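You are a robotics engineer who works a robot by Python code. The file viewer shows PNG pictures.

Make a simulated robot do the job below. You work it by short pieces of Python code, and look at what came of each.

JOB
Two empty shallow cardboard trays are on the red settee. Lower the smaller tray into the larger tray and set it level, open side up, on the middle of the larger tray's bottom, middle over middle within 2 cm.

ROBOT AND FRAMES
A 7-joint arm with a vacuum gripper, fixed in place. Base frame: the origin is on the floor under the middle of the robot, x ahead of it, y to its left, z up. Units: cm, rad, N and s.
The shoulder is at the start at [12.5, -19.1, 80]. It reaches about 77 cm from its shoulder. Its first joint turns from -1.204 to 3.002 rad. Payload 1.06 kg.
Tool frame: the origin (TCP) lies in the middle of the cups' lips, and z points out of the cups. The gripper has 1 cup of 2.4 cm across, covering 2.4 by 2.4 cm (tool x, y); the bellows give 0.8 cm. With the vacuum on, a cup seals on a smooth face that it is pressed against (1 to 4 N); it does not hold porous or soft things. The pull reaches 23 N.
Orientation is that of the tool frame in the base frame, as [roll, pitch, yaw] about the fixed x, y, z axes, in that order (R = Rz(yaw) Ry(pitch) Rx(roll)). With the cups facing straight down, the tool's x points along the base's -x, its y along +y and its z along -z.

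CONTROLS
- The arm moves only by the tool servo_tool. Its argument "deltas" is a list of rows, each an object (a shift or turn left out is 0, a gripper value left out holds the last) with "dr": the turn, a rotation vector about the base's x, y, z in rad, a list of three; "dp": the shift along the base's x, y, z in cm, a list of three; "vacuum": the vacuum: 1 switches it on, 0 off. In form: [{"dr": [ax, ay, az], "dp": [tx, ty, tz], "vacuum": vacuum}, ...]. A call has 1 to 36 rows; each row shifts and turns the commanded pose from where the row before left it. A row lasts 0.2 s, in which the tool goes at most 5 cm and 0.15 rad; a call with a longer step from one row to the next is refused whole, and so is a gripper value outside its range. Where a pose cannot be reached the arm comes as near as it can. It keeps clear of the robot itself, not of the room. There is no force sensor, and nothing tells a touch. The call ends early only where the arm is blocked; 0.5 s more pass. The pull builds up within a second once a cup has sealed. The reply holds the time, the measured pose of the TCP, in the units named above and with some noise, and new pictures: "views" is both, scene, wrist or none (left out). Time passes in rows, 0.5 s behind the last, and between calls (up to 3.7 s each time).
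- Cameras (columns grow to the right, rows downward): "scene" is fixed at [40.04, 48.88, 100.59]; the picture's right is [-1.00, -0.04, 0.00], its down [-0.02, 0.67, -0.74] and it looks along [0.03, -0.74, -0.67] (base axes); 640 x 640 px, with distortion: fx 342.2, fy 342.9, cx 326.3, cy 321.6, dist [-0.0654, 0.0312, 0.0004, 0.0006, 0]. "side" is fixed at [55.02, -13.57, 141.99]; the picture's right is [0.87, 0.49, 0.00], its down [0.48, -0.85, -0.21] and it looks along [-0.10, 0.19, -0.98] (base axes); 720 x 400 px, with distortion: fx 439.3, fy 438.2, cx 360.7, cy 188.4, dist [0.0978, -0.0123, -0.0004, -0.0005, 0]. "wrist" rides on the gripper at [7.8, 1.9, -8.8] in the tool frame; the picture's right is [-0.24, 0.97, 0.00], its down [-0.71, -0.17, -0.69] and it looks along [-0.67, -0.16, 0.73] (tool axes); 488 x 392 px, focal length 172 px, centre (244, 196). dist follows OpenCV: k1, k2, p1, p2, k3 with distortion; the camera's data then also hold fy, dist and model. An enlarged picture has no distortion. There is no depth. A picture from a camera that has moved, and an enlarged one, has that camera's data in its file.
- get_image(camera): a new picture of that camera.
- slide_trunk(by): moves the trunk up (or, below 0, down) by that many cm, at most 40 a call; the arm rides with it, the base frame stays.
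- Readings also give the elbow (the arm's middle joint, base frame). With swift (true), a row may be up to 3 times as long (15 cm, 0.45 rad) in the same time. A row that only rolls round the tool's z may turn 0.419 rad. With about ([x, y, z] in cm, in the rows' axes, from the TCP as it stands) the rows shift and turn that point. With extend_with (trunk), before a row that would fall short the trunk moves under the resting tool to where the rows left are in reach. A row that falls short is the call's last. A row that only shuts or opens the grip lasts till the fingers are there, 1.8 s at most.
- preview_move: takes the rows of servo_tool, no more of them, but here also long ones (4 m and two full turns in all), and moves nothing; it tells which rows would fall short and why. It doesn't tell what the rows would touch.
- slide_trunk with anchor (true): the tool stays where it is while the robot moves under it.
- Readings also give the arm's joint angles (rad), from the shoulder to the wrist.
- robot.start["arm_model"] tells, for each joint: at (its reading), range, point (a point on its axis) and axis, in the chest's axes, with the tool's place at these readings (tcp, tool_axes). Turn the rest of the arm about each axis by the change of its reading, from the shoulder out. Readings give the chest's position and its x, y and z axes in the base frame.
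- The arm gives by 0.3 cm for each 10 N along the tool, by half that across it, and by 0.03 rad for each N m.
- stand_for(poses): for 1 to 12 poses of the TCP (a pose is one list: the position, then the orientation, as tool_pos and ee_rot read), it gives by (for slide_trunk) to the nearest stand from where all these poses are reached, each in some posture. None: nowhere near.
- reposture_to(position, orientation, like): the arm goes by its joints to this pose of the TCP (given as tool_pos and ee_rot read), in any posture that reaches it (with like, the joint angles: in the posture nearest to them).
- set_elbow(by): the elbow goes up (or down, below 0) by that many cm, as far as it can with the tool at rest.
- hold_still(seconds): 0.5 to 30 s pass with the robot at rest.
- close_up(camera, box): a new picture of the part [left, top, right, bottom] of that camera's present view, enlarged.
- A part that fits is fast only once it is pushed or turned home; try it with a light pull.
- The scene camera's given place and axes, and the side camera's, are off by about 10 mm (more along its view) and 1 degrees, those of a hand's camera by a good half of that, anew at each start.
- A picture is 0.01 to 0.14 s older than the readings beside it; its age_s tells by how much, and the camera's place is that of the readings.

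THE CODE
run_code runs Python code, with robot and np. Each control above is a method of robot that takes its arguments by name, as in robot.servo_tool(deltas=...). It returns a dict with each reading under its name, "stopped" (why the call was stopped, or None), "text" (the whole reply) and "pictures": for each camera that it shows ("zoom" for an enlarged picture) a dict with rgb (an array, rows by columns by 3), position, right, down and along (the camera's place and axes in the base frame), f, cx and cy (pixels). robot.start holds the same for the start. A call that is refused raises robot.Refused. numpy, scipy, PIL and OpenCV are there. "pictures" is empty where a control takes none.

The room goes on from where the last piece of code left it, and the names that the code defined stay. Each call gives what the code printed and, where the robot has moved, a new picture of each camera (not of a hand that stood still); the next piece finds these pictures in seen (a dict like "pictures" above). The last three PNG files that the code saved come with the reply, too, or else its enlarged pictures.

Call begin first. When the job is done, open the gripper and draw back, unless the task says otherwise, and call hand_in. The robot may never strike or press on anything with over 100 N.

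Request:
begin()

```text
The code runs in /workdir/runs/start0.
t: 0.0
tool_pos: [27.23, 19.82, 75.36]
ee_rot: [-3.141, 0.0, 3.141]
joint angles: [2.545, -0.408, -1.248, 1.424, -1.424, 1.834, -1.26]
elbow: [38.58, -4.5, 86.16]
trunk travel left (down, up): [-10.0, 39.2]
chest position: [10.97, -0.06, 81.32]
chest axes: [[0.7114, 0.0, -0.7028], [0.0, 1.0, 0.0], [0.7028, 0.0, 0.7114]]
at 0 s; pictures: scene, wrist, side
```

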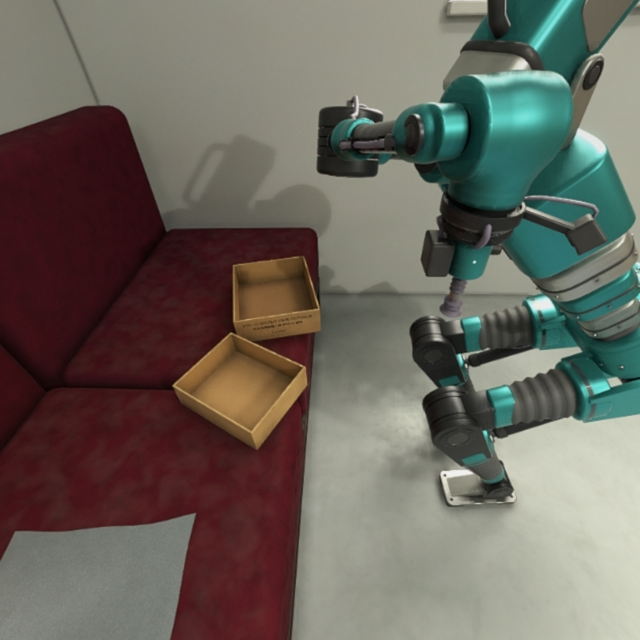

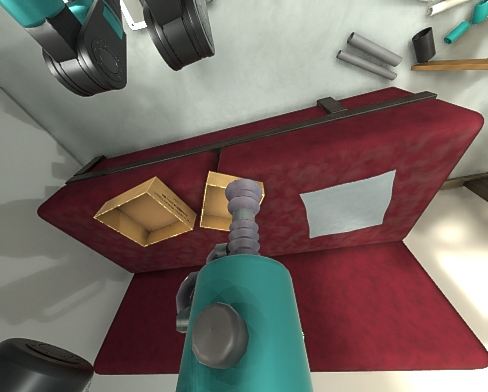

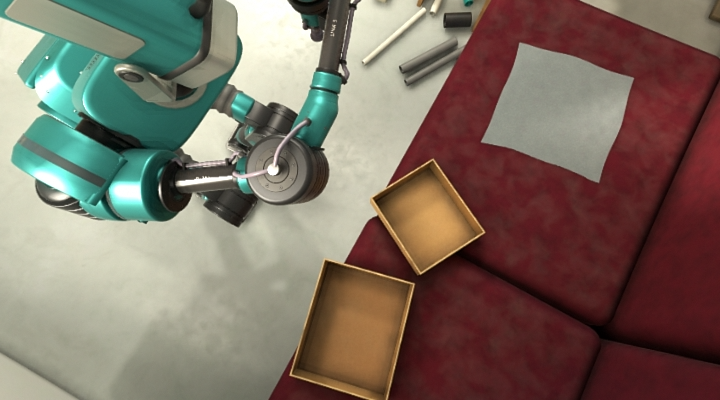

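```python
import json
from PIL import Image
s=robot.start
for k,v in s.items():
    if k not in('pictures',): print(k, v)
for k,p in s['pictures'].items():
    print(k,{a:b for a,b in p.items() if a!='rgb'})
a=robot.close_up(camera='scene',box=[160,240,340,460]); z1=a['pictures']['zoom']
b=robot.close_up(camera='side',box=[270,140,510,400]); z2=b['pictures']['zoom']
for z in (z1,z2): print(z['rgb'].shape,{a:b for a,b in z.items() if a!='rgb'})
```

```text
stopped None
text t: 0.0
tool_pos: [27.23, 19.82, 75.36]
ee_rot: [-3.141, 0.0, 3.141]
joint angles: [2.545, -0.408, -1.248, 1.424, -1.424, 1.834, -1.26]
elbow: [38.58, -4.5, 86.16]
trunk travel left (down, up): [-10.0, 39.2]
chest position: [10.97, -0.06, 81.32]
chest axes: [[0.7114, 0.0, -0.7028], [0.0, 1.0, 0.0], [0.7028, 0.0, 0.7114]]
t 0.0
tool_pos [27.23, 19.82, 75.36]
ee_rot [-3.141, 0.0, 3.141]
joint angles [2.545, -0.408, -1.248, 1.424, -1.424, 1.834, -1.26]
elbow [38.58, -4.5, 86.16]
trunk travel left (down, up) [-10.0, 39.2]
chest position [10.97, -0.06, 81.32]
chest axes [[0.7114, 0.0, -0.7028], [0.0, 1.0, 0.0], [0.7028, 0.0, 0.7114]]
arm_model {'at': [2.54486, -0.40893, -1.24843, 1.42367, -1.42436, 1.83521, -1.2603], 'range': [[-1.15192, 2.96706], [-0.40143, 2.56563], [-2.56563, 2.56563], [0.03491, 2.51327], [-2.86234, 2.86234], [-2.00713, 2.00713], [-3.00197, 3.00197]], 'point': [[2.0, -12.44, 0.0], [2.0, -19.14, 0.0], [6.67, -15.54, 6.87], [16.19, -4.65, 22.51], [14.35, 4.3, 24.53], [2.88, 19.89, 20.16], [6.75, 19.89, 16.24]], 'axis': [[0.0, -1.0, 0.0], [0.8272, 0.0, -0.5619], [0.5156, 0.3976, 0.759], [-0.7138, -0.2907, 0.6372], [-0.3933, 0.9192, -0.0212], [-0.6774, -0.3053, -0.6692], [0.7028, 0.0, -0.7114]], 'slides': [False, False, False, False, False, False, False], 'tcp': [15.74, 19.89, 7.14], 'tool_axes':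 [[-0.7114, 0.0003, -0.7028], [0.0002, 1.0, 0.0002], [0.7028, 0.0, -0.7114]]}
scene {'position': array([ 40.04,  48.88, 100.59]), 'right': array([-0.9994, -0.0355,  0.    ]), 'down': array([-0.0239,  0.6729, -0.7394]), 'along': array([ 0.0262, -0.7389, -0.6733]), 'f': 342.2, 'cx': 326.3, 'cy': 321.6, 'fy': 342.9, 'dist': array([-0.0654,  0.0312,  0.0004,  0.0006,  0.    ]), 'model': 'radial', 'age_s': 0.076}
wrist {'position': array([19.46, 21.81, 84.22]), 'right': array([ 0.2365,  0.9717, -0.0011]), 'down': array([ 0.708 , -0.1715,  0.6851]), 'along': array([ 0.6654, -0.1628, -0.7285]), 'f': 172.2, 'cx': 244.0, 'cy': 196.0, 'age_s': 0.084}
side {'position': array([ 55.02, -13.57, 141.99]), 'right': array([0.87 , 0.493, 0.   ]), 'down': array([ 0.4817, -0.8501, -0.213 ]), 'along': array([-0.105 ,  0.1853, -0.977 ]), 'f': 439.3, 'cx': 360.7, 'cy': 188.4, 'fy': 438.2, 'dist': array([ 0.0978, -0.0123, -0.0004, -0.0005,  0.    ]), 'model': 'radial', 'age_s': 0.092}
(640, 640, 3) {'position': array([ 40.04,  48.88, 100.59]), 'right': array([-0.9994, -0.0355,  0.    ]), 'down': array([-0.0239,  0.6729, -0.7394]), 'along': array([ 0.0262, -0.7389, -0.6733]), 'f': 977.2, 'cx': 543.1, 'cy': 236.7, 'age_s': 0.076}
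(399, 720, 3) {'position': array([ 55.02, -13.57, 141.99]), 'right': array([0.87 , 0.493, 0.   ]), 'down': array([ 0.4817, -0.8501, -0.213 ]), 'along': array([-0.105 ,  0.1853, -0.977 ]), 'f': 683.4, 'cx': 315.2, 'cy': 75.3, 'age_s': 0.092}
at 0 s; pictures: 002_zoom.png, 003_zoom.png
```

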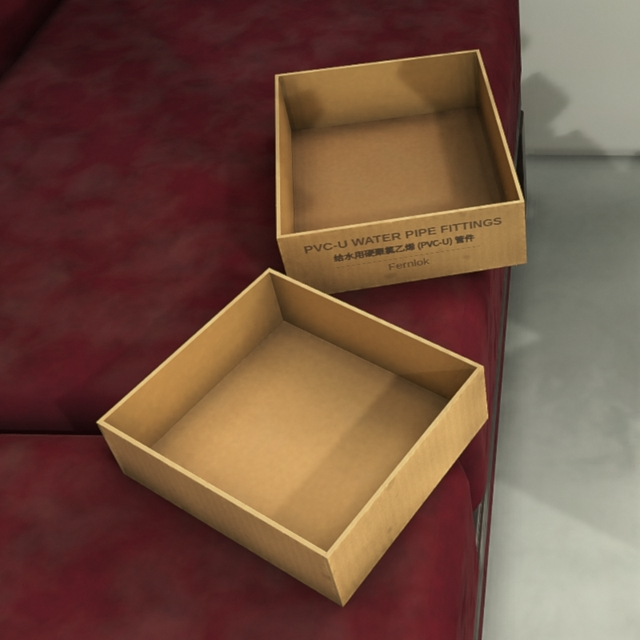

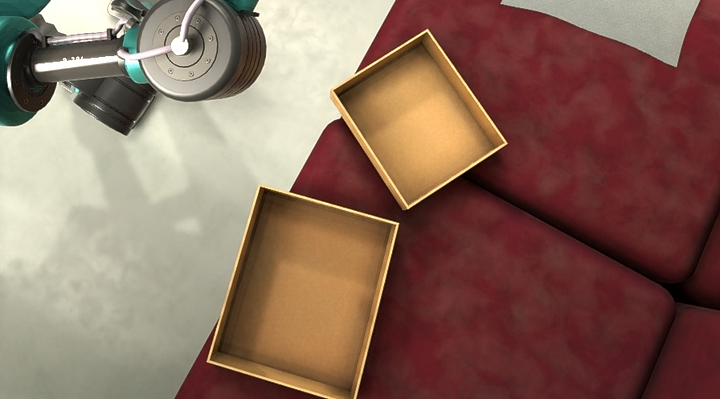

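```python
import cv2
def ray(p,u,v):
    x=(u-p['cx'])/p['f']; y=(v-p['cy'])/p.get('fy',p['f'])
    if 'dist' in p and p['dist'] is not None:
        K=np.eye(3)
        x,y=cv2.undistortPoints(np.array([[[x,y]]],float),K,np.array(p['dist'],float))[0,0]
    d=x*np.array(p['right'])+y*np.array(p['down'])+np.array(p['along'])
    return np.array(p['position'],float),d/np.linalg.norm(d)
def tri(*rs):
    A=np.zeros((3,3));b=np.zeros(3)
    for o,d in rs:
        M=np.eye(3)-np.outer(d,d);A+=M;b+=M@o
    X=np.linalg.solve(A,b)
    return X,[np.linalg.norm(np.cross(X-o,d)) for o,d in rs]
def onz(p,u,v,z):
    o,d=ray(p,u,v);return o+d*(z-o[2])/d[2]
def proj(p,X):
    d=np.array(X,float)-p['position'];x=d@p['right']/(d@p['along']);y=d@p['down']/(d@p['along'])
    if 'dist' in p:
        k1,k2,p1,p2,k3=p['dist'];r=x*x+y*y;f=1+k1*r+k2*r*r
        x,y=x*f+2*p1*x*y+p2*(r+2*x*x),y*f+p1*(r+2*y*y)+2*p2*x*y
    return np.array([p['cx']+p['f']*x,p['cy']+p.get('fy',p['f'])*y])
np.set_printoptions(precision=2,suppress=True)
S=[((484,367),(331,91)),((269,268),(408,209)),((97,423),(507,144)),((329,557),(429,30))]
L=[((524,202),(261,185)),((277,237),(399,223)),((275,74),(356,403)),((478,50),(208,361))]
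for T in (S,L):
    P=[]
    for a,b in T:
        X,e=tri(ray(z1,*a),ray(z2,*b));P.append(X);print(X,np.array(e))
    P=np.array(P);print('c',P.mean(0),[np.linalg.norm(P[i]-P[(i+1)%4]).round(1) for i in range(4)])
robot.close_up(camera='side',box=[350,150,510,285]);robot.close_up(camera='side',box=[270,250,440,400]);
```

```text
[46.86  3.54 46.25] [0.97 0.97]
[64.4  -5.74 46.67] [0.7 0.7]
[72.59  9.12 46.  ] [0.49 0.49]
[55.03 18.52 45.83] [0.81 0.81]
c [59.72  6.36 46.19] [np.float64(19.8), np.float64(17.0), np.float64(19.9), np.float64(17.1)]
[ 44.92 -12.82  47.97] [1.12 1.12]
[64.08 -8.07 47.88] [0.69 0.69]
[ 69.61 -30.47  48.63] [0.82 0.82]
[ 50.52 -35.42  48.58] [1. 1.]
c [ 57.29 -21.69  48.26] [np.float64(19.7), np.float64(23.1), np.float64(19.7), np.float64(23.3)]
at 0 s; pictures: 004_zoom.png, 005_zoom.png
```

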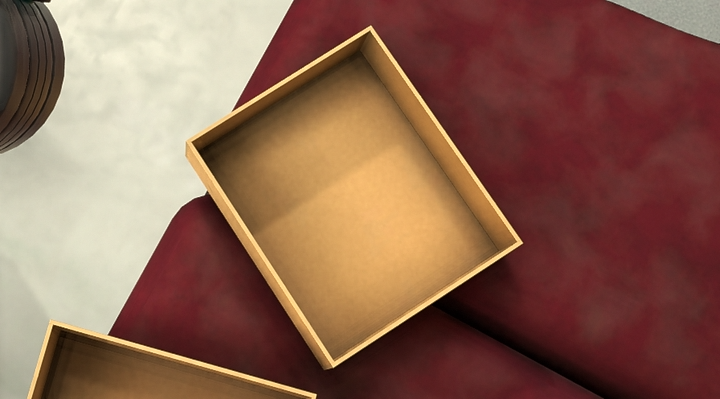

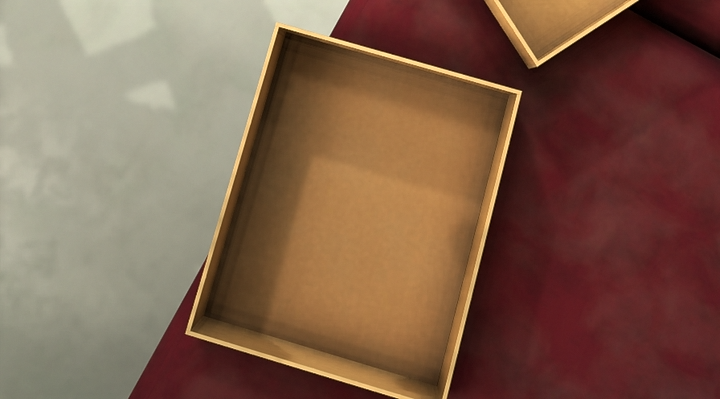

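```python
g=robot.close_up(camera='scene',box=[400,150,620,370])['pictures']['zoom']
print(proj(g,[27.23,19.82,75.36]),proj(g,[19.46,21.81,84.22]))
# heights
def height(p,top,bot,ztop):
    X=onz(p,*top,ztop)
    zs=np.arange(30,50,.05); e=[np.linalg.norm(proj(p,[X[0],X[1],z])-bot) for z in zs]
    return X,zs[np.argmin(e)],min(e)
print(height(z1,(329,557),(342,606),45.83),height(z1,(97,423),(126,475),46),height(z1,(484,367),(487,417),46.25))
print(height(z1,(524,202),(527,263),47.97))
for yaw in (np.pi,np.pi-0.5,np.pi+0.5,np.pi-1.3):
    print(yaw,robot.stand_for(poses=[[59.7,6.4,40,np.pi,0,yaw],[59.7,6.4,60,np.pi,0,yaw],[57.3,-21.7,40,np.pi,0,yaw-0.84],[57.3,-21.7,60,np.pi,0,yaw-0.84]])['text'])
print(robot.preview_move(deltas=[{'dp':[25,-13,0]},{'dp':[7.5,0,-15]},{'dp':[0,0,-20]},{'dp':[0,0,20]},{'dp':[-2,-28,0],'dr':[0,0,-.84]},{'dp':[0,0,-20]}])['text'])
```

```text
[139.76 482.86] [467.21 321.89]
(array([54.23, 18.35, 45.83]), np.float64(39.70000000000014), np.float64(0.9233532949482256)) (array([72.08,  9.03, 46.  ]), np.float64(39.650000000000134), np.float64(2.546413820157288)) (array([45.92,  3.33, 46.25]), np.float64(40.40000000000015), np.float64(0.1724914928855799))
(array([ 43.83, -13.1 ,  47.97]), np.float64(40.95000000000016), np.float64(1.914483582171031))
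3.141592653589793 by: -10.0
2.641592653589793 by: -10.0
3.641592653589793 by: -10.0
1.841592653589793 by: -10.0
every row is in reach
at 0 s; pictures: scene, wrist, side, 006_zoom.png
```

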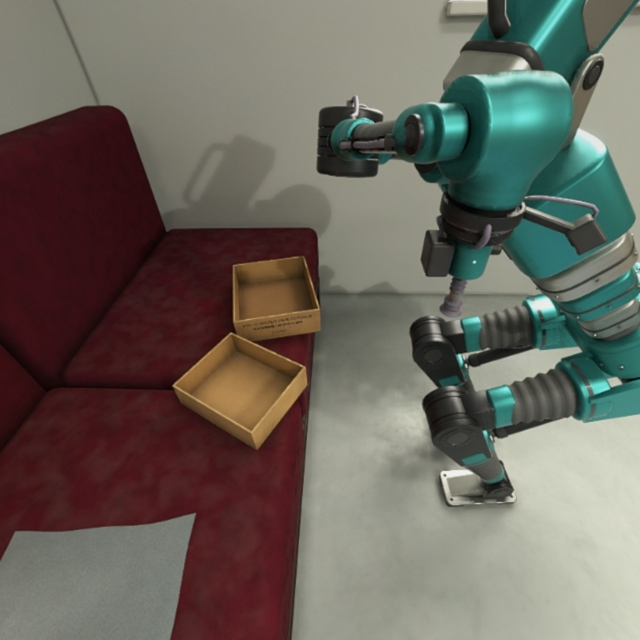

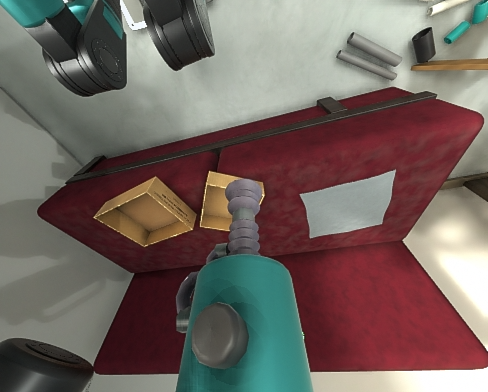

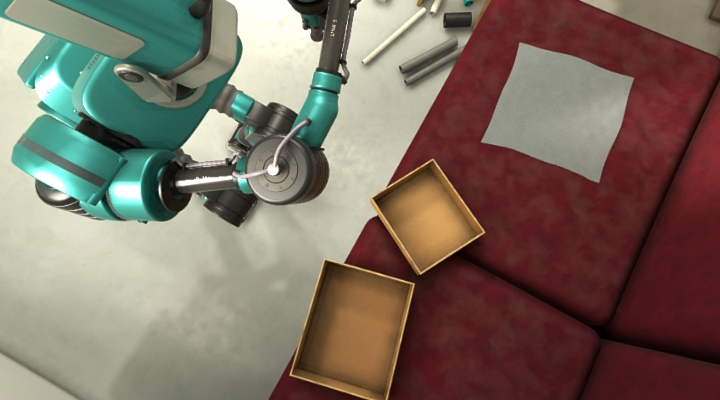

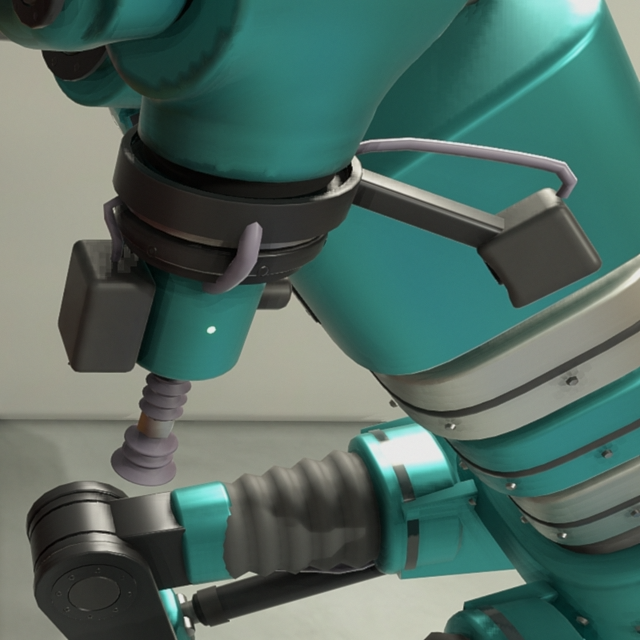

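```python
from scipy.spatial.transform import Rotation as Rot
cur={'p':np.array(s['tool_pos'],float),'R':Rot.from_euler('xyz',[np.pi,0,np.pi])}
last=s
def Rd(psi): return Rot.from_euler('z',psi)*Rot.from_euler('xyz',[np.pi,0,np.pi])
def goto(p,psi=None,R=None,step=3.0,rstep=0.1,vac=None,views='none'):
    global last
    p=np.array(p,float)
    if R is None: R=cur['R'] if psi is None else Rd(psi)
    dp=p-cur['p'];dr=(R*cur['R'].inv()).as_rotvec()
    n=int(max(1,np.ceil(np.linalg.norm(dp)/step),np.ceil(np.linalg.norm(dr)/rstep)))
    row={'dp':(dp/n).tolist(),'dr':(dr/n).tolist()}
    if vac is not None: row['vacuum']=vac
    k=n
    while k>0:
        m=min(k,36);k-=m
        last=robot.servo_tool(deltas=[row]*m,views=views)
        if last['stopped']: break
    cur['p']=p;cur['R']=R
    err=np.array(last['tool_pos'])-p
    if last['stopped'] or np.linalg.norm(err)>0.6:
        print('!!',last['text'])
    else: print('at',last['tool_pos'],last['ee_rot'],'j',last['joint angles'])
    return last
shots=[]
def shot(name):
    r=robot.get_image(camera='wrist');p=r['pictures']['wrist'];p['tool']=(r.get('tool_pos'),r.get('ee_rot'));p['cmd']=(cur['p'].copy(),cur['R'])
    shots.append(p);Image.fromarray(p['rgb']).resize((976,784),Image.BICUBIC).save(name+'.png');return p
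goto([45,10,72]);goto([52,6,62])
w1=shot('w1');print({a:b for a,b in w1.items() if a!='rgb'})
```

```text
at [44.83, 10.09, 71.95] [-3.141, -0.002, 3.141] j [2.498, 0.033, -1.41, 1.377, -1.456, 1.759, -1.775]
at [52.04, 6.15, 62.07] [-3.141, 0.0, 3.141] j [2.351, 0.134, -1.543, 1.264, -1.581, 1.597, -2.014]
{'position': array([44.22,  7.98, 70.84]), 'right': array([ 0.23,  0.97, -0.  ]), 'down': array([ 0.71, -0.17,  0.68]), 'along': array([ 0.67, -0.16, -0.73]), 'f': 172.2, 'cx': 244.0, 'cy': 196.0, 'age_s': 0.084, 'tool': (None, None), 'cmd': (array([52.,  6., 62.]), Rotation.from_matrix(array([[-1.,  0.,  0.],
                            [ 0.,  1.,  0.],
                            [ 0.,  0., -1.]])))}
at 3 s; pictures: scene, wrist, side, w1.png
```

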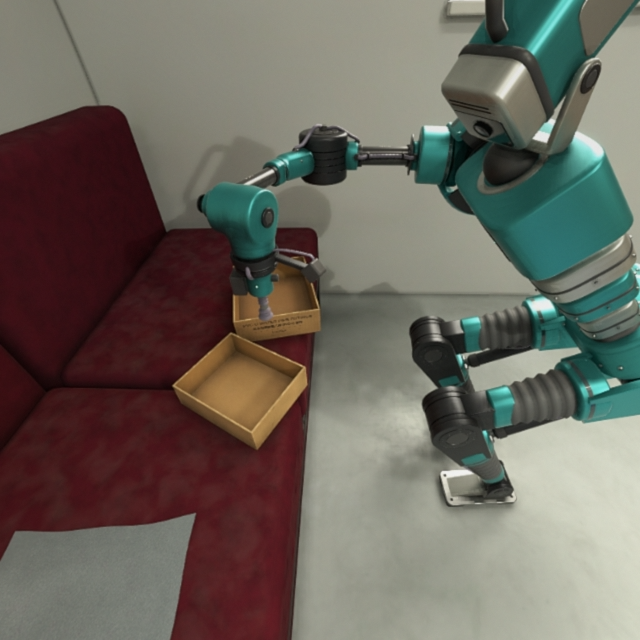

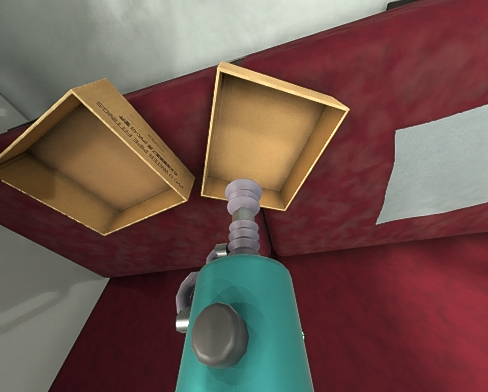

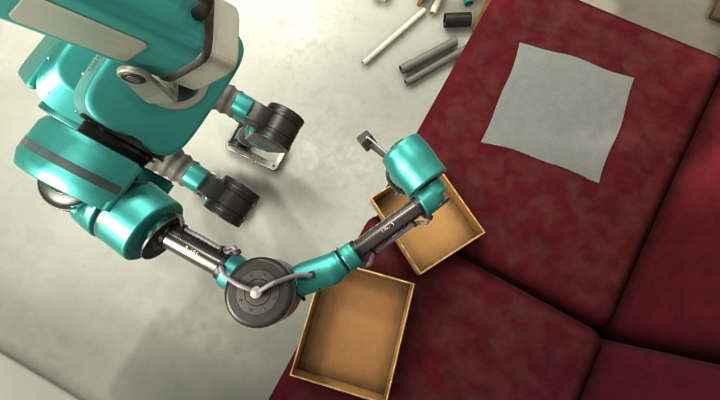

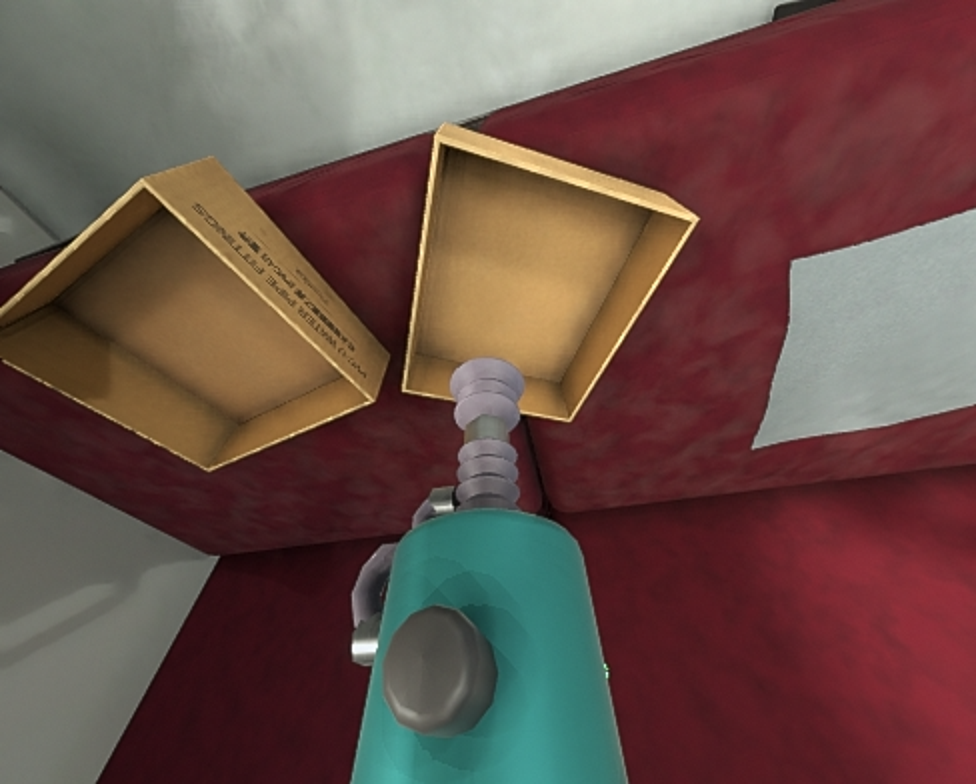

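```python
goto([60,6,58],psi=-0.6);robot.hold_still(seconds=0.5);w2=shot('w2')
goto([57,-20,60],psi=-0.84);robot.hold_still(seconds=0.5);w3=shot('w3')
goto([56,-10,66],psi=0);robot.hold_still(seconds=0.5);w4=shot('w4')
```

```text
at [60.06, 6.19, 57.99] [-3.138, -0.002, 2.539] j [2.283, -0.023, -1.564, 0.759, -1.623, 1.531, -1.756]
at [56.99, -20.0, 59.97] [3.138, 0.001, 2.302] j [2.29, 0.78, -1.532, 1.384, -1.611, 1.557, -1.695]
at [56.03, -9.73, 66.05] [-3.141, -0.001, -3.139] j [2.382, 0.545, -1.484, 1.375, -1.562, 1.681, -2.309]
at 11 s; pictures: scene, wrist, side, w2.png, w3.png, w4.png
```

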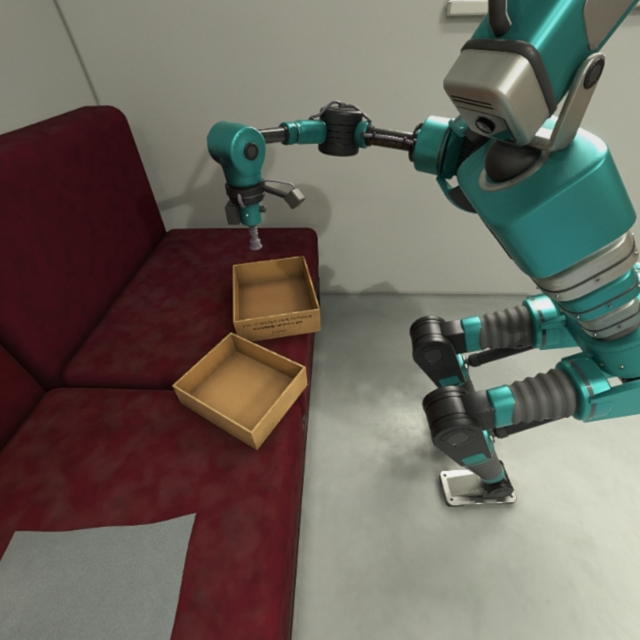

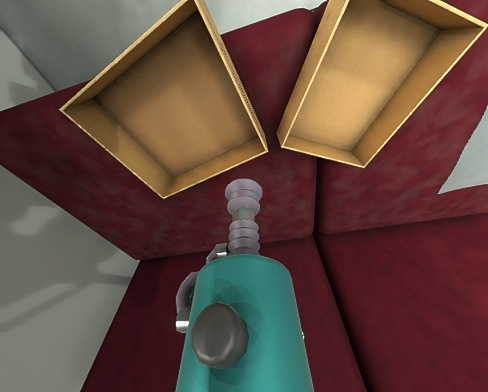

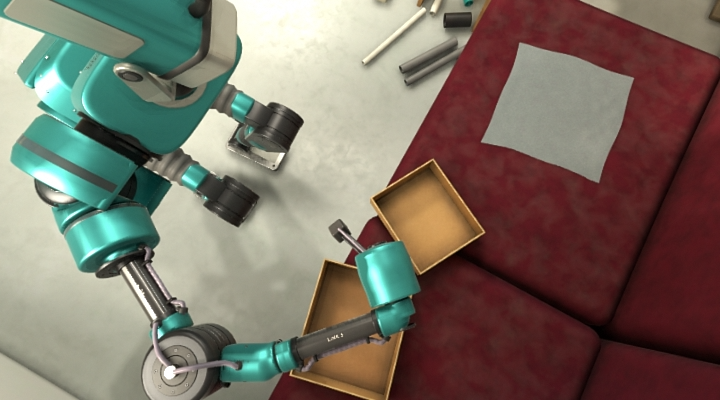

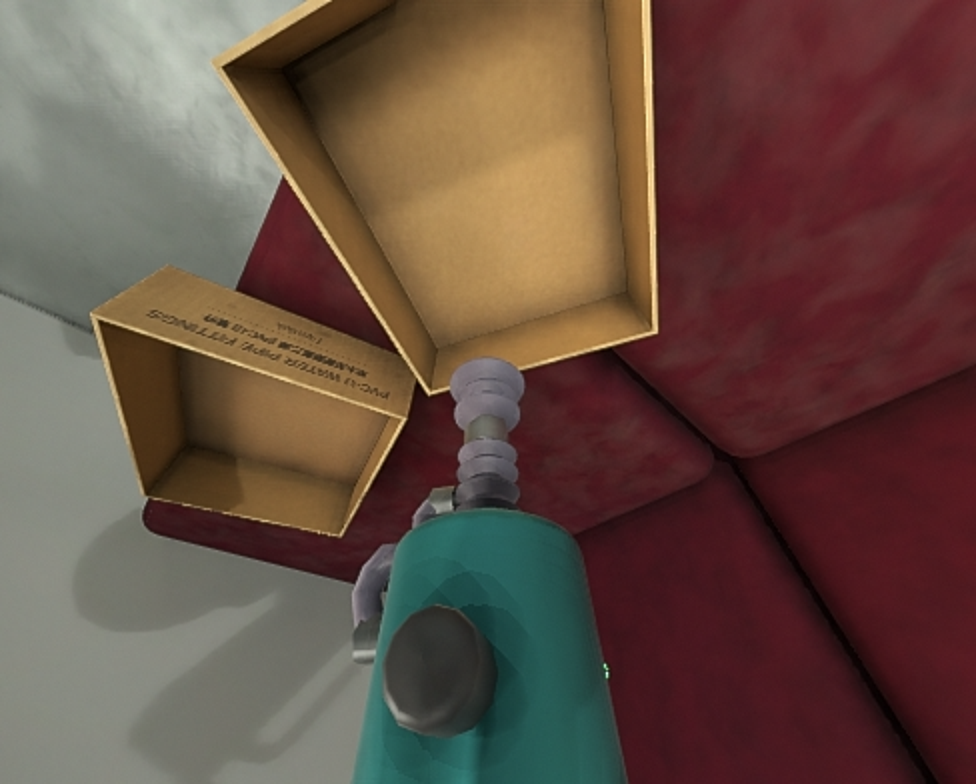

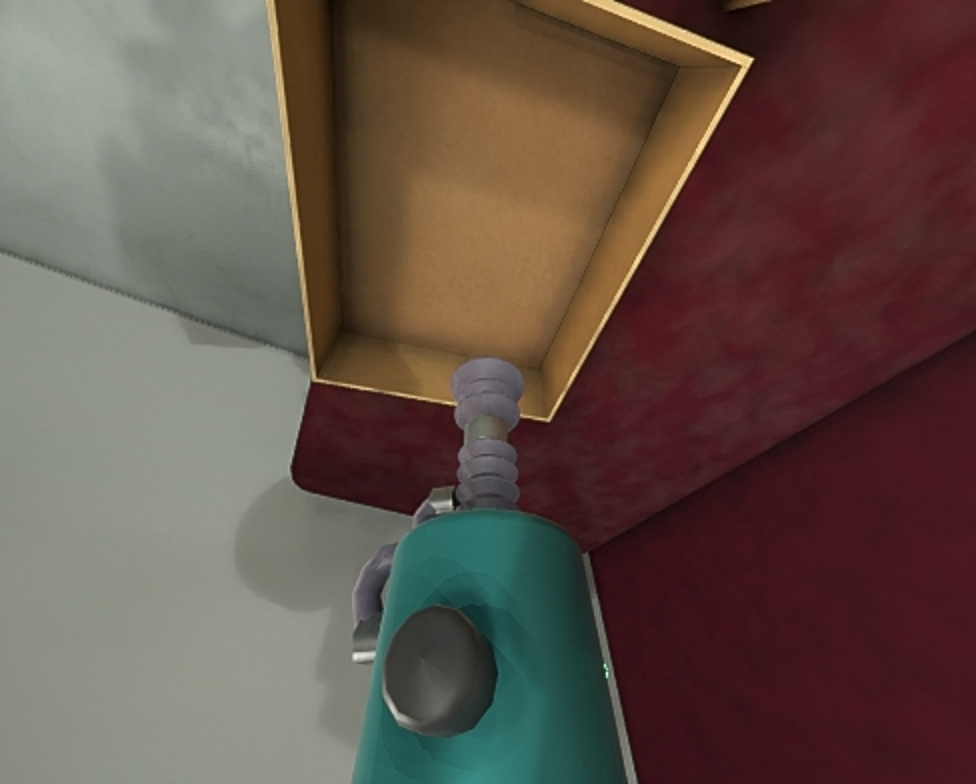

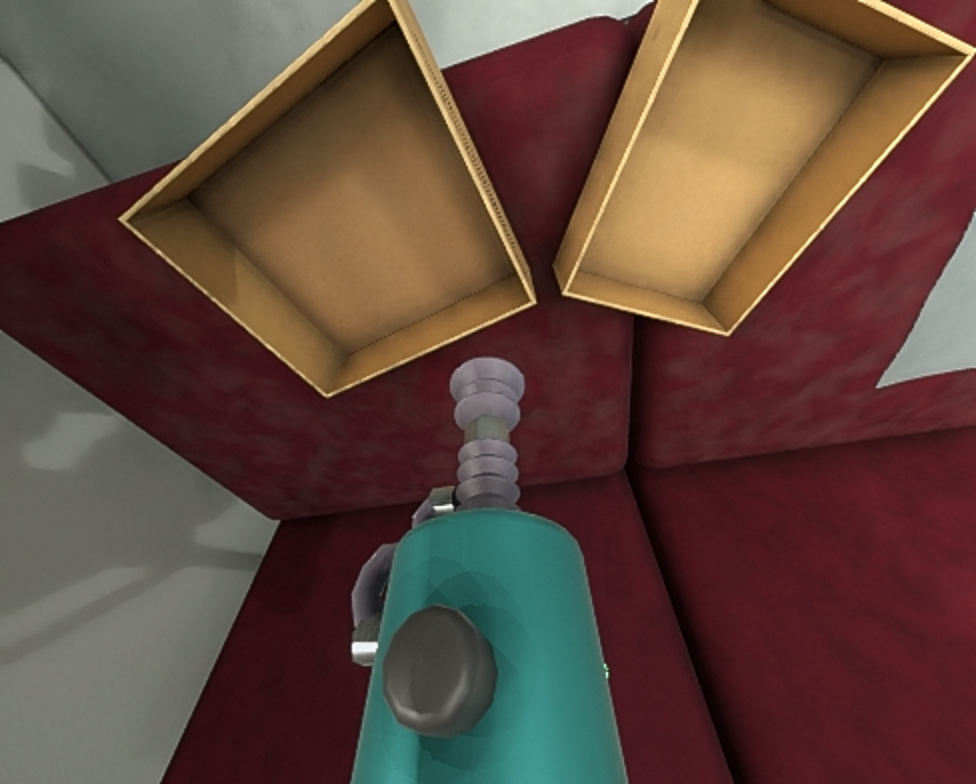

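```python
from scipy.optimize import least_squares
def corner(t,i,kind,th=0.35):
    cx,cy,zt,a,Lx,Wy,H=t
    sx,sy=[(-1,-1),(1,-1),(1,1),(-1,1)][i]
    l,w,z=Lx/2,Wy/2,zt
    if kind=='b': z=zt-H
    if kind=='f': z=zt-H+th;l-=th;w-=th
    if kind=='i': l-=th;w-=th
    c,sn=np.cos(a),np.sin(a)
    return np.array([cx+c*sx*l-sn*sy*w,cy+sn*sx*l+c*sy*w,z])
# large: axis a=-76deg: 0=(-,-) is L0 ; 1=(+,-) L3 ; 2=(+,+) L2 ; 3=(-,+) L1
LI={0:0,3:1,2:2,1:3}
def adj(p,d):
    q=dict(p);B=np.array([p['right'],p['down'],p['along']]).T
    B2=B@Rot.from_rotvec(d[3:]).as_matrix()
    q['position']=p['position']+B@d[:3];q['right'],q['down'],q['along']=B2.T
    return q
obs=[]
def add(p,cam,sc,**kw):
    for k,v in kw.items(): obs.append((p,cam,k,np.array(v,float)/sc))
add(w1,0,2,S0=(435,136),S1=(402,392),S2=(572,421),S3=(700,218),L0=(141,180),L1=(374,402),L2=(209,471),S0b=(444,123),L0b=(213,156),L1b=(390,355))
add(w2,0,2,S0=(213,62),S1=(429,396),S2=(658,333),L0=(90,314),L1=(407,419),L2=(342,537),L3=(145,497),L0b=(167,265),S1f=(437,349),S2f=(627,292),S0f=(285,69))
add(w3,0,2,L1=(754,60),L2=(550,421),L3=(312,381),L1f=(679,67),L2f=(541,369),L3f=(343,331))
add(w4,0,2,L3=(118,219),L2=(328,398),L1=(537,303),S1=(561,295),S2=(729,336),S3=(975,52),S1b=(553,266),L2f=(346,355),L3f=(188,197),L1f=(516,273),S2f=(702,302),S3f=(884,58))
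add(z1,1,1,S0=(484,367),S1=(269,268),S2=(97,423),S3=(329,557),L0=(524,202),L1=(277,237),L2=(275,74),L3=(478,50),S3b=(342,606),S2b=(126,475),S0b=(487,417),L0b=(527,263))
add(z2,2,1,S0=(331,91),S1=(408,209),S2=(507,144),S3=(429,30),L0=(261,185),L1=(399,223),L3=(208,361))
def res(x,ret=False):
    r=[]
    for p,cam,k,uv in obs:
        t=x[:7] if k[0]=='S' else x[7:14]; i=int(k[1]); i=i if k[0]=='S' else LI[i]
        X=corner(t,i,k[2:]);q=adj(p,x[14+6*cam:20+6*cam])
        r+=list((proj(q,X)-uv)/(0.7 if cam==0 else 1.2))
    r+=list((proj(adj(s['pictures']['wrist'],x[14:20]),s['tool_pos'])-np.array([243.75,191.7]))/1.0)
    r+=list((proj(adj(g,x[20:26]),s['tool_pos'])-np.array([143,464]))/4)
    for c,k in enumerate((.6,1,1)):
        d=x[14+6*c:20+6*c];r+=list(d[:3]/(0.7*k))+list(d[3:]/(0.012*k))
    return np.array(r)
x0=np.r_[59.7,6.4,46,-.487,19.8,17,6.2,57.3,-21.7,47,-1.328,23.2,19.7,7,np.zeros(18)]
f=least_squares(res,x0,loss='soft_l1');x=f.x
np.set_printoptions(precision=3)
print(x[:7],x[7:14],x[14:].reshape(3,6),sep='\n');r=res(x);print(np.sqrt(np.mean(r**2)),np.abs(r).max())
print(np.sqrt(np.diag(np.linalg.inv(f.jac.T@f.jac)))[:14])
for i,o in enumerate(obs):
    if np.abs(r[2*i:2*i+2]).max()>2: print(o[1],o[2],r[2*i:2*i+2])
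```

```text
[59.209  7.258 46.97  -0.5   20.019 17.079  5.92 ]
[ 56.645 -21.443  48.087  -1.333  23.919  20.022   7.08 ]
[[ 0.002  0.091  0.27   0.004 -0.001  0.007]
 [-0.111  0.299 -0.181 -0.004 -0.003  0.015]
 [-0.366 -0.502 -2.219  0.011 -0.006  0.01 ]]
0.8996483255287367 5.115054268241986
[0.076 0.068 0.154 0.003 0.073 0.073 0.092 0.073 0.074 0.162 0.002 0.081
 0.07  0.084]
0 L3 [-2.09  -0.248]
0 L1f [ 5.115 -3.518]
at 11 s; pictures: none, as the robot has not moved
```

```python
def overlay(p,cam,trays,name,sc=2):
    q=adj(p,x[14+6*cam:20+6*cam]);im=cv2.resize(np.ascontiguousarray(p['rgb']),None,fx=sc,fy=sc,interpolation=cv2.INTER_CUBIC)
    for t in trays:
        for kind,col in (('',(0,255,0)),('f',(0,200,255))):
            P=[corner(t,i,kind) for i in range(4)]
            for i in range(4):
                for a in np.linspace(0,1,25):
                    X=P[i]*(1-a)+P[(i+1)%4]*a
                    if (X-q['position'])@q['along']>1:
                        u=proj(q,X)*sc;cv2.circle(im,(int(u[0]),int(u[1])),1,col,-1)
    Image.fromarray(im).save(name+'.png')
overlay(w3,0,[x[:7],x[7:14]],'o3');overlay(w4,0,[x[:7],x[7:14]],'o4')
z=robot.close_up(camera='wrist',box=[50,0,290,200])['pictures']['zoom'];Image.fromarray(z['rgb']).save('zz.png')
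```

```text
at 11 s; pictures: o3.png, o4.png, zz.png
```

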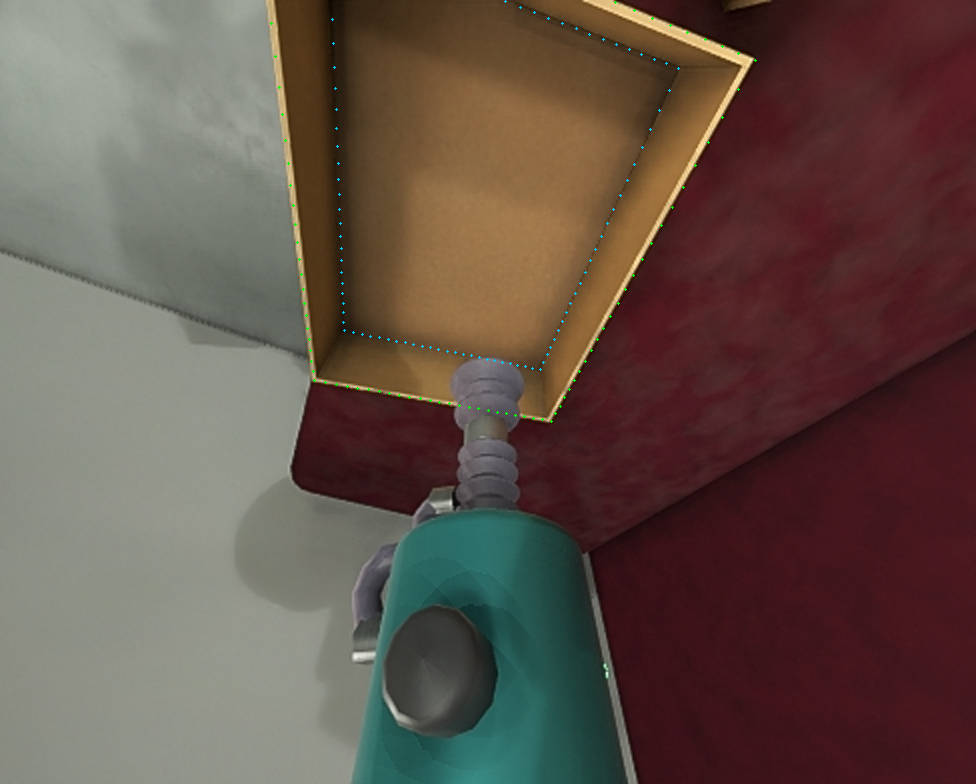

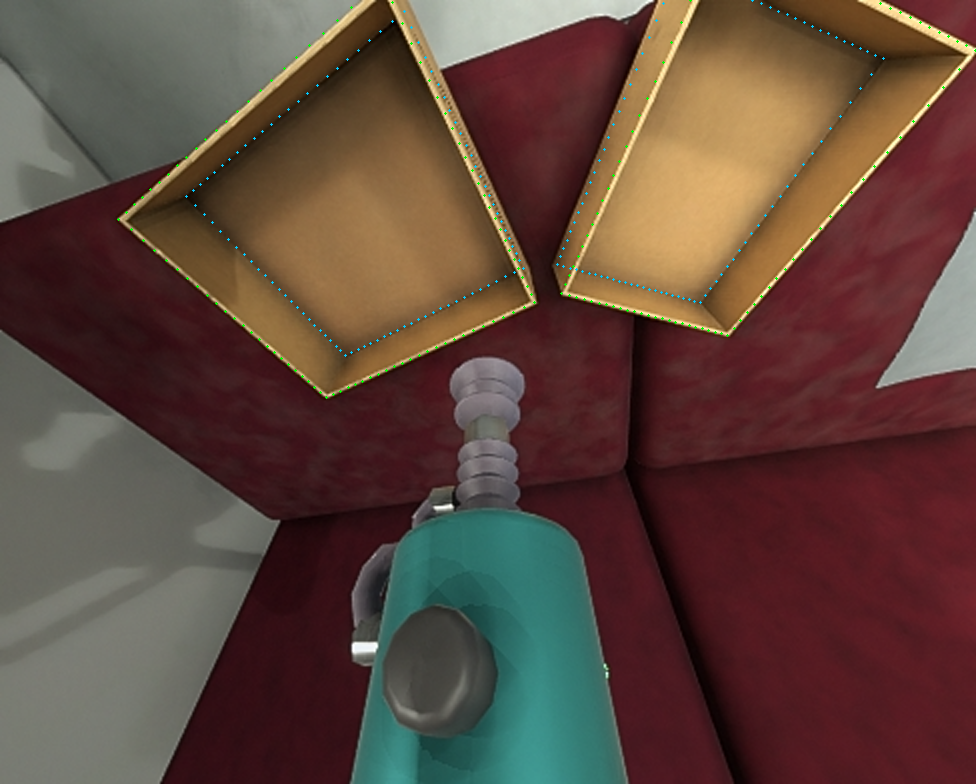

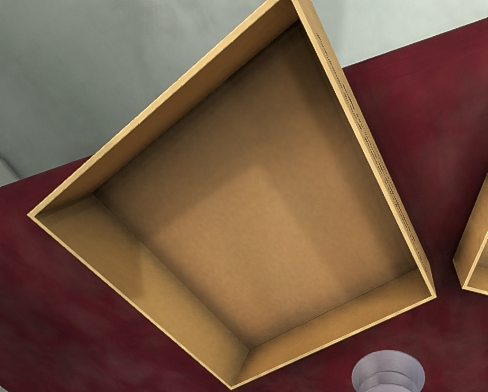

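```python
Sm=x[:7].copy();Lg=x[7:14].copy()
goto([Sm[0],Sm[1]-0.1,58],psi=0);goto([Sm[0],Sm[1]-0.1,44],step=2);r=robot.hold_still(seconds=0.5);print(r['tool_pos'])
w5=shot('w5');overlay(w5,0,[Sm,Lg],'w5')
z=robot.close_up(camera='scene',box=[160,280,340,460])['pictures']['zoom'];Image.fromarray(z['rgb']).save('zz.png')
```

```text
at [59.34, 7.19, 57.88] [-3.141, -0.002, -3.141] j [2.281, -0.038, -1.571, 0.775, -1.62, 1.525, -2.327]
at [59.29, 7.33, 44.04] [3.14, -0.001, 3.141] j [2.035, -0.159, -1.639, 0.478, -1.702, 1.29, -2.475]
[59.29, 7.34, 44.06]
at 15 s; pictures: scene, wrist, side, w5.png, zz.png
```

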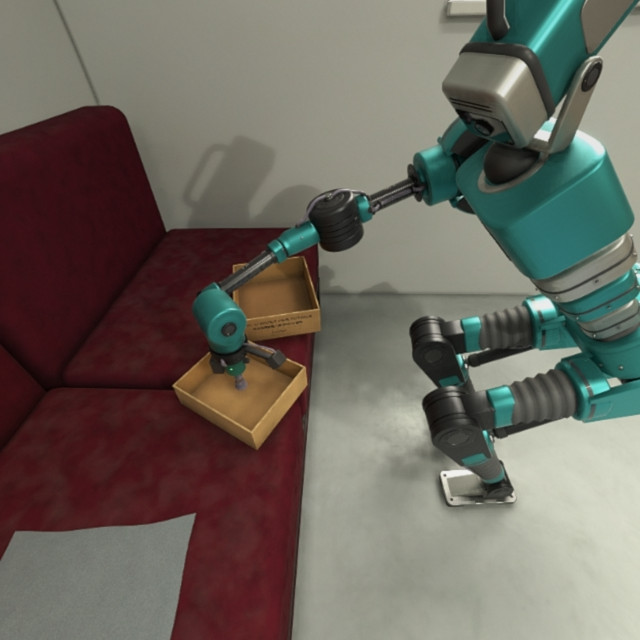

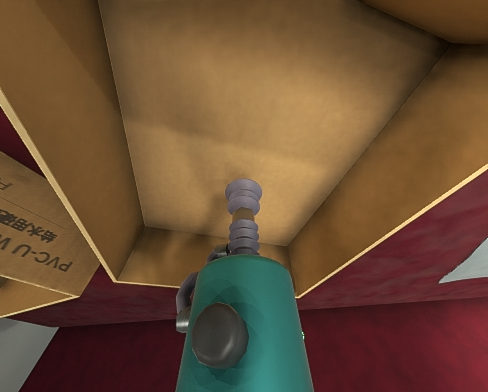

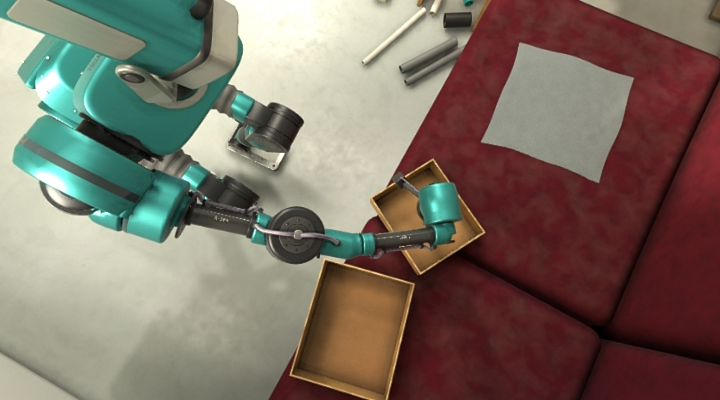

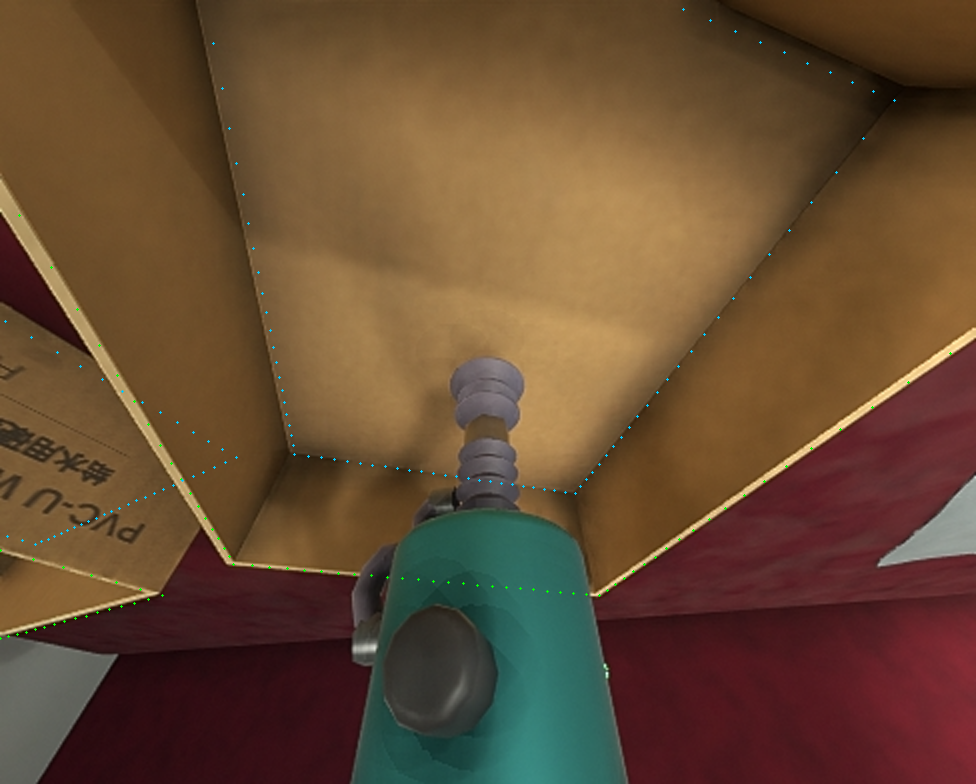

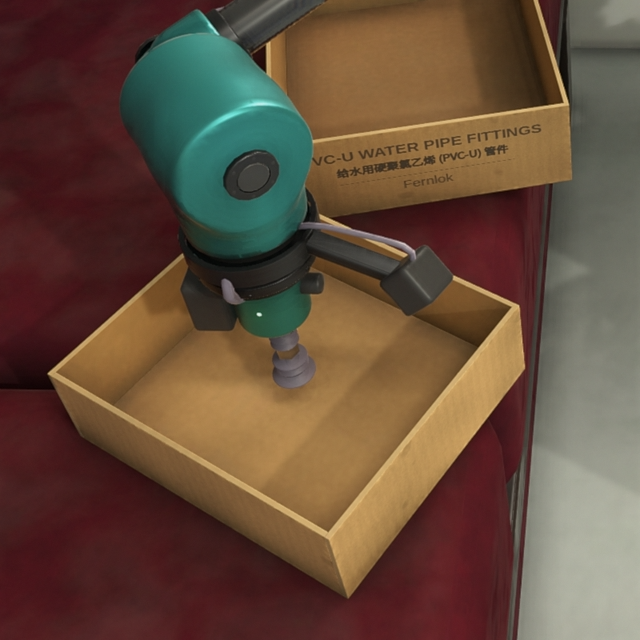

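```python
goto([Sm[0],Sm[1]-0.1,42],step=1);goto([Sm[0],Sm[1]-0.1,40.95],step=0.3)
w6=shot('w6')
goto(cur['p'],vac=1);r=robot.hold_still(seconds=1.5);print(r['text'])
w7=shot('w7');overlay(w7,0,[Sm,Lg],'w7')
```

```text
at [59.17, 7.23, 41.95] [3.14, -0.001, -3.141] j [1.995, -0.194, -1.642, 0.391, -1.707, 1.251, -2.522]
at [59.23, 7.12, 41.02] [3.14, -0.001, -3.141] j [1.974, -0.222, -1.641, 0.323, -1.707, 1.23, -2.559]
at [59.24, 7.13, 40.98] [3.138, 0.0, -3.141] j [1.974, -0.222, -1.641, 0.323, -1.709, 1.229, -2.559]
t: 19.1
tool_pos: [59.24, 7.13, 40.99]
ee_rot: [3.138, 0.0, -3.141]
joint angles: [1.974, -0.222, -1.641, 0.325, -1.709, 1.229, -2.559]
elbow: [39.28, -9.5, 68.79]
trunk travel left (down, up): [-10.0, 39.2]
chest position: [11.05, 0.07, 81.19]
chest axes: [[0.7106, 0.0, -0.7036], [0.0, 1.0, 0.0], [0.7036, 0.0, 0.7106]]
at 19 s; pictures: scene, wrist, side, w6.png, w7.png
```

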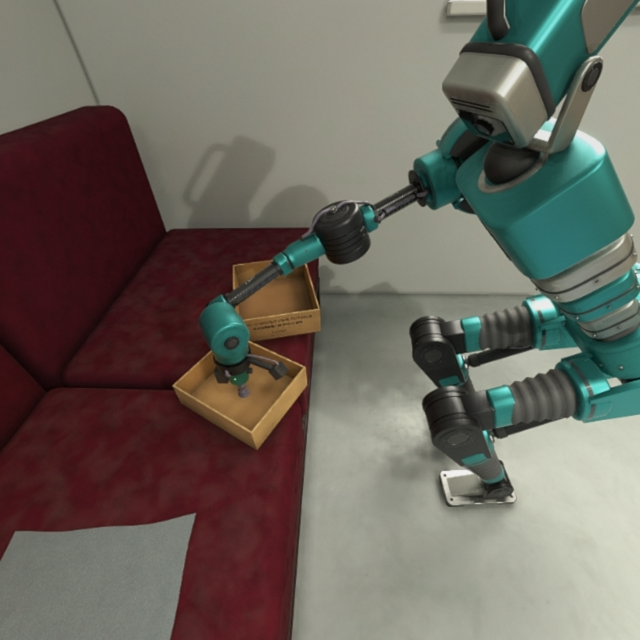

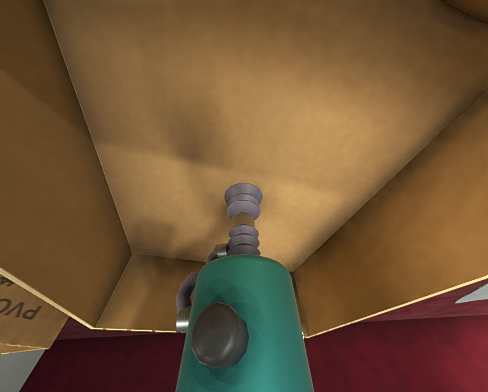

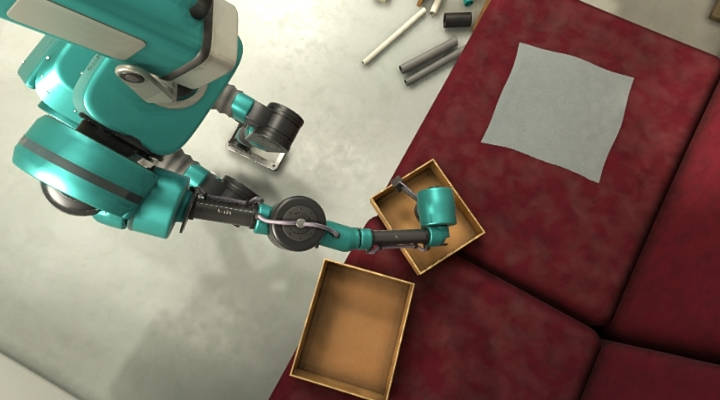

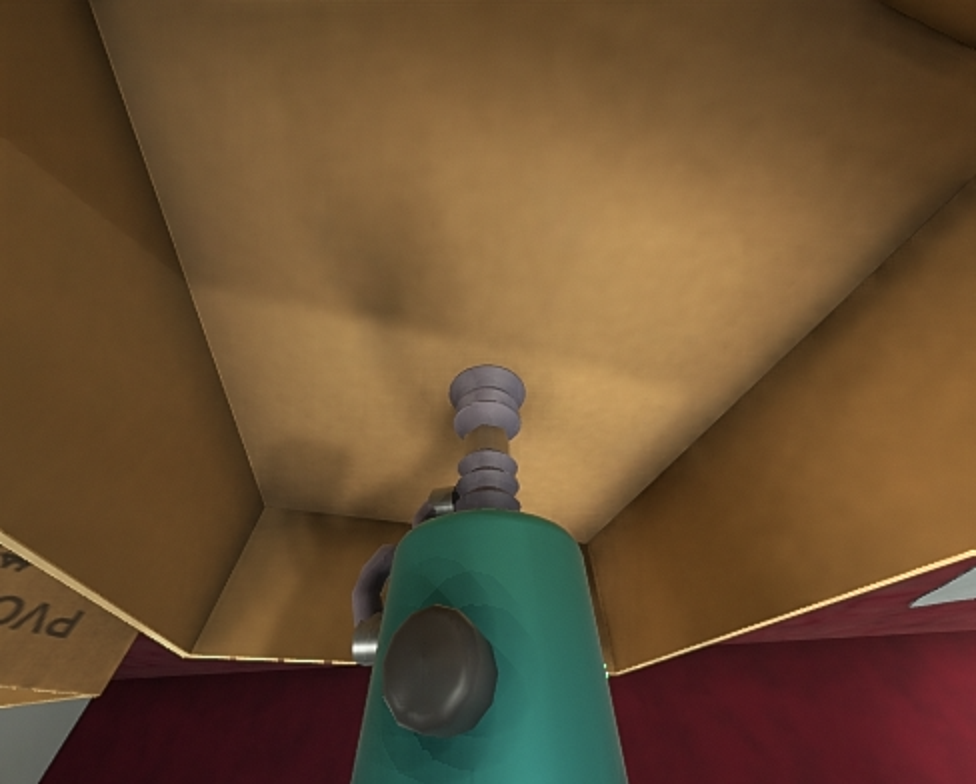

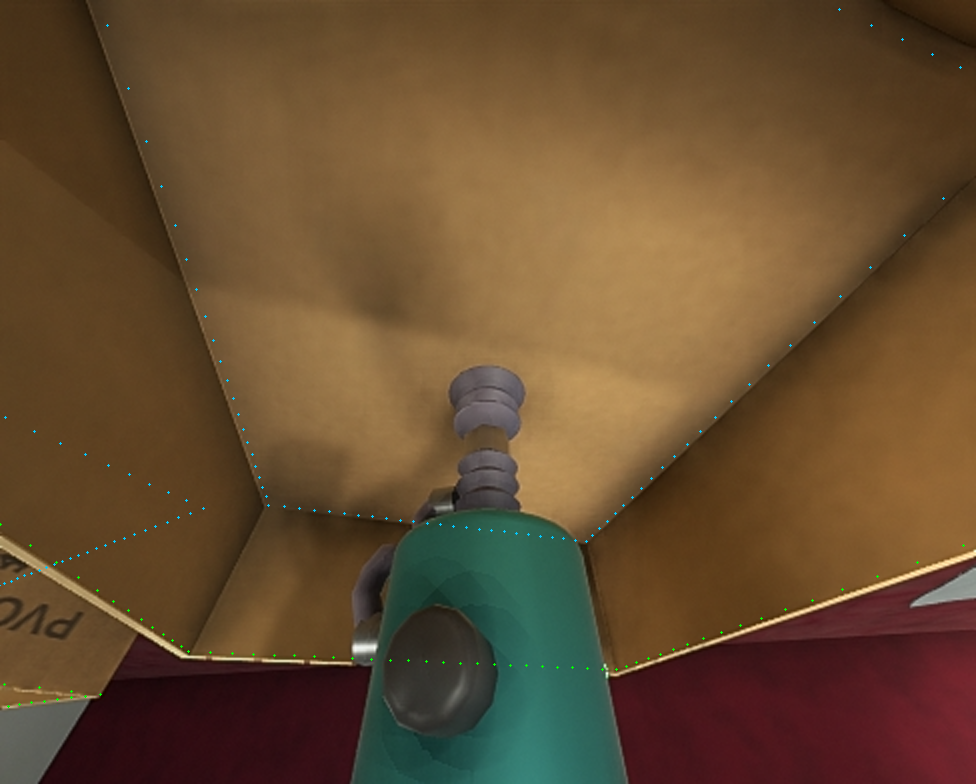

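```python
grip_p=np.array(r['tool_pos'])
goto([Sm[0],Sm[1]-0.1,44.5],step=0.5);r=robot.hold_still(seconds=0.5)
w8=shot('w8')
z=robot.close_up(camera='scene',box=[160,280,340,460])['pictures']['zoom'];Image.fromarray(z['rgb']).save('zz.png')
```

```text
at [59.21, 7.22, 44.45] [3.14, -0.001, -3.141] j [2.044, -0.145, -1.639, 0.506, -1.702, 1.295, -2.463]
at 22 s; pictures: scene, wrist, side, w8.png, zz.png
```

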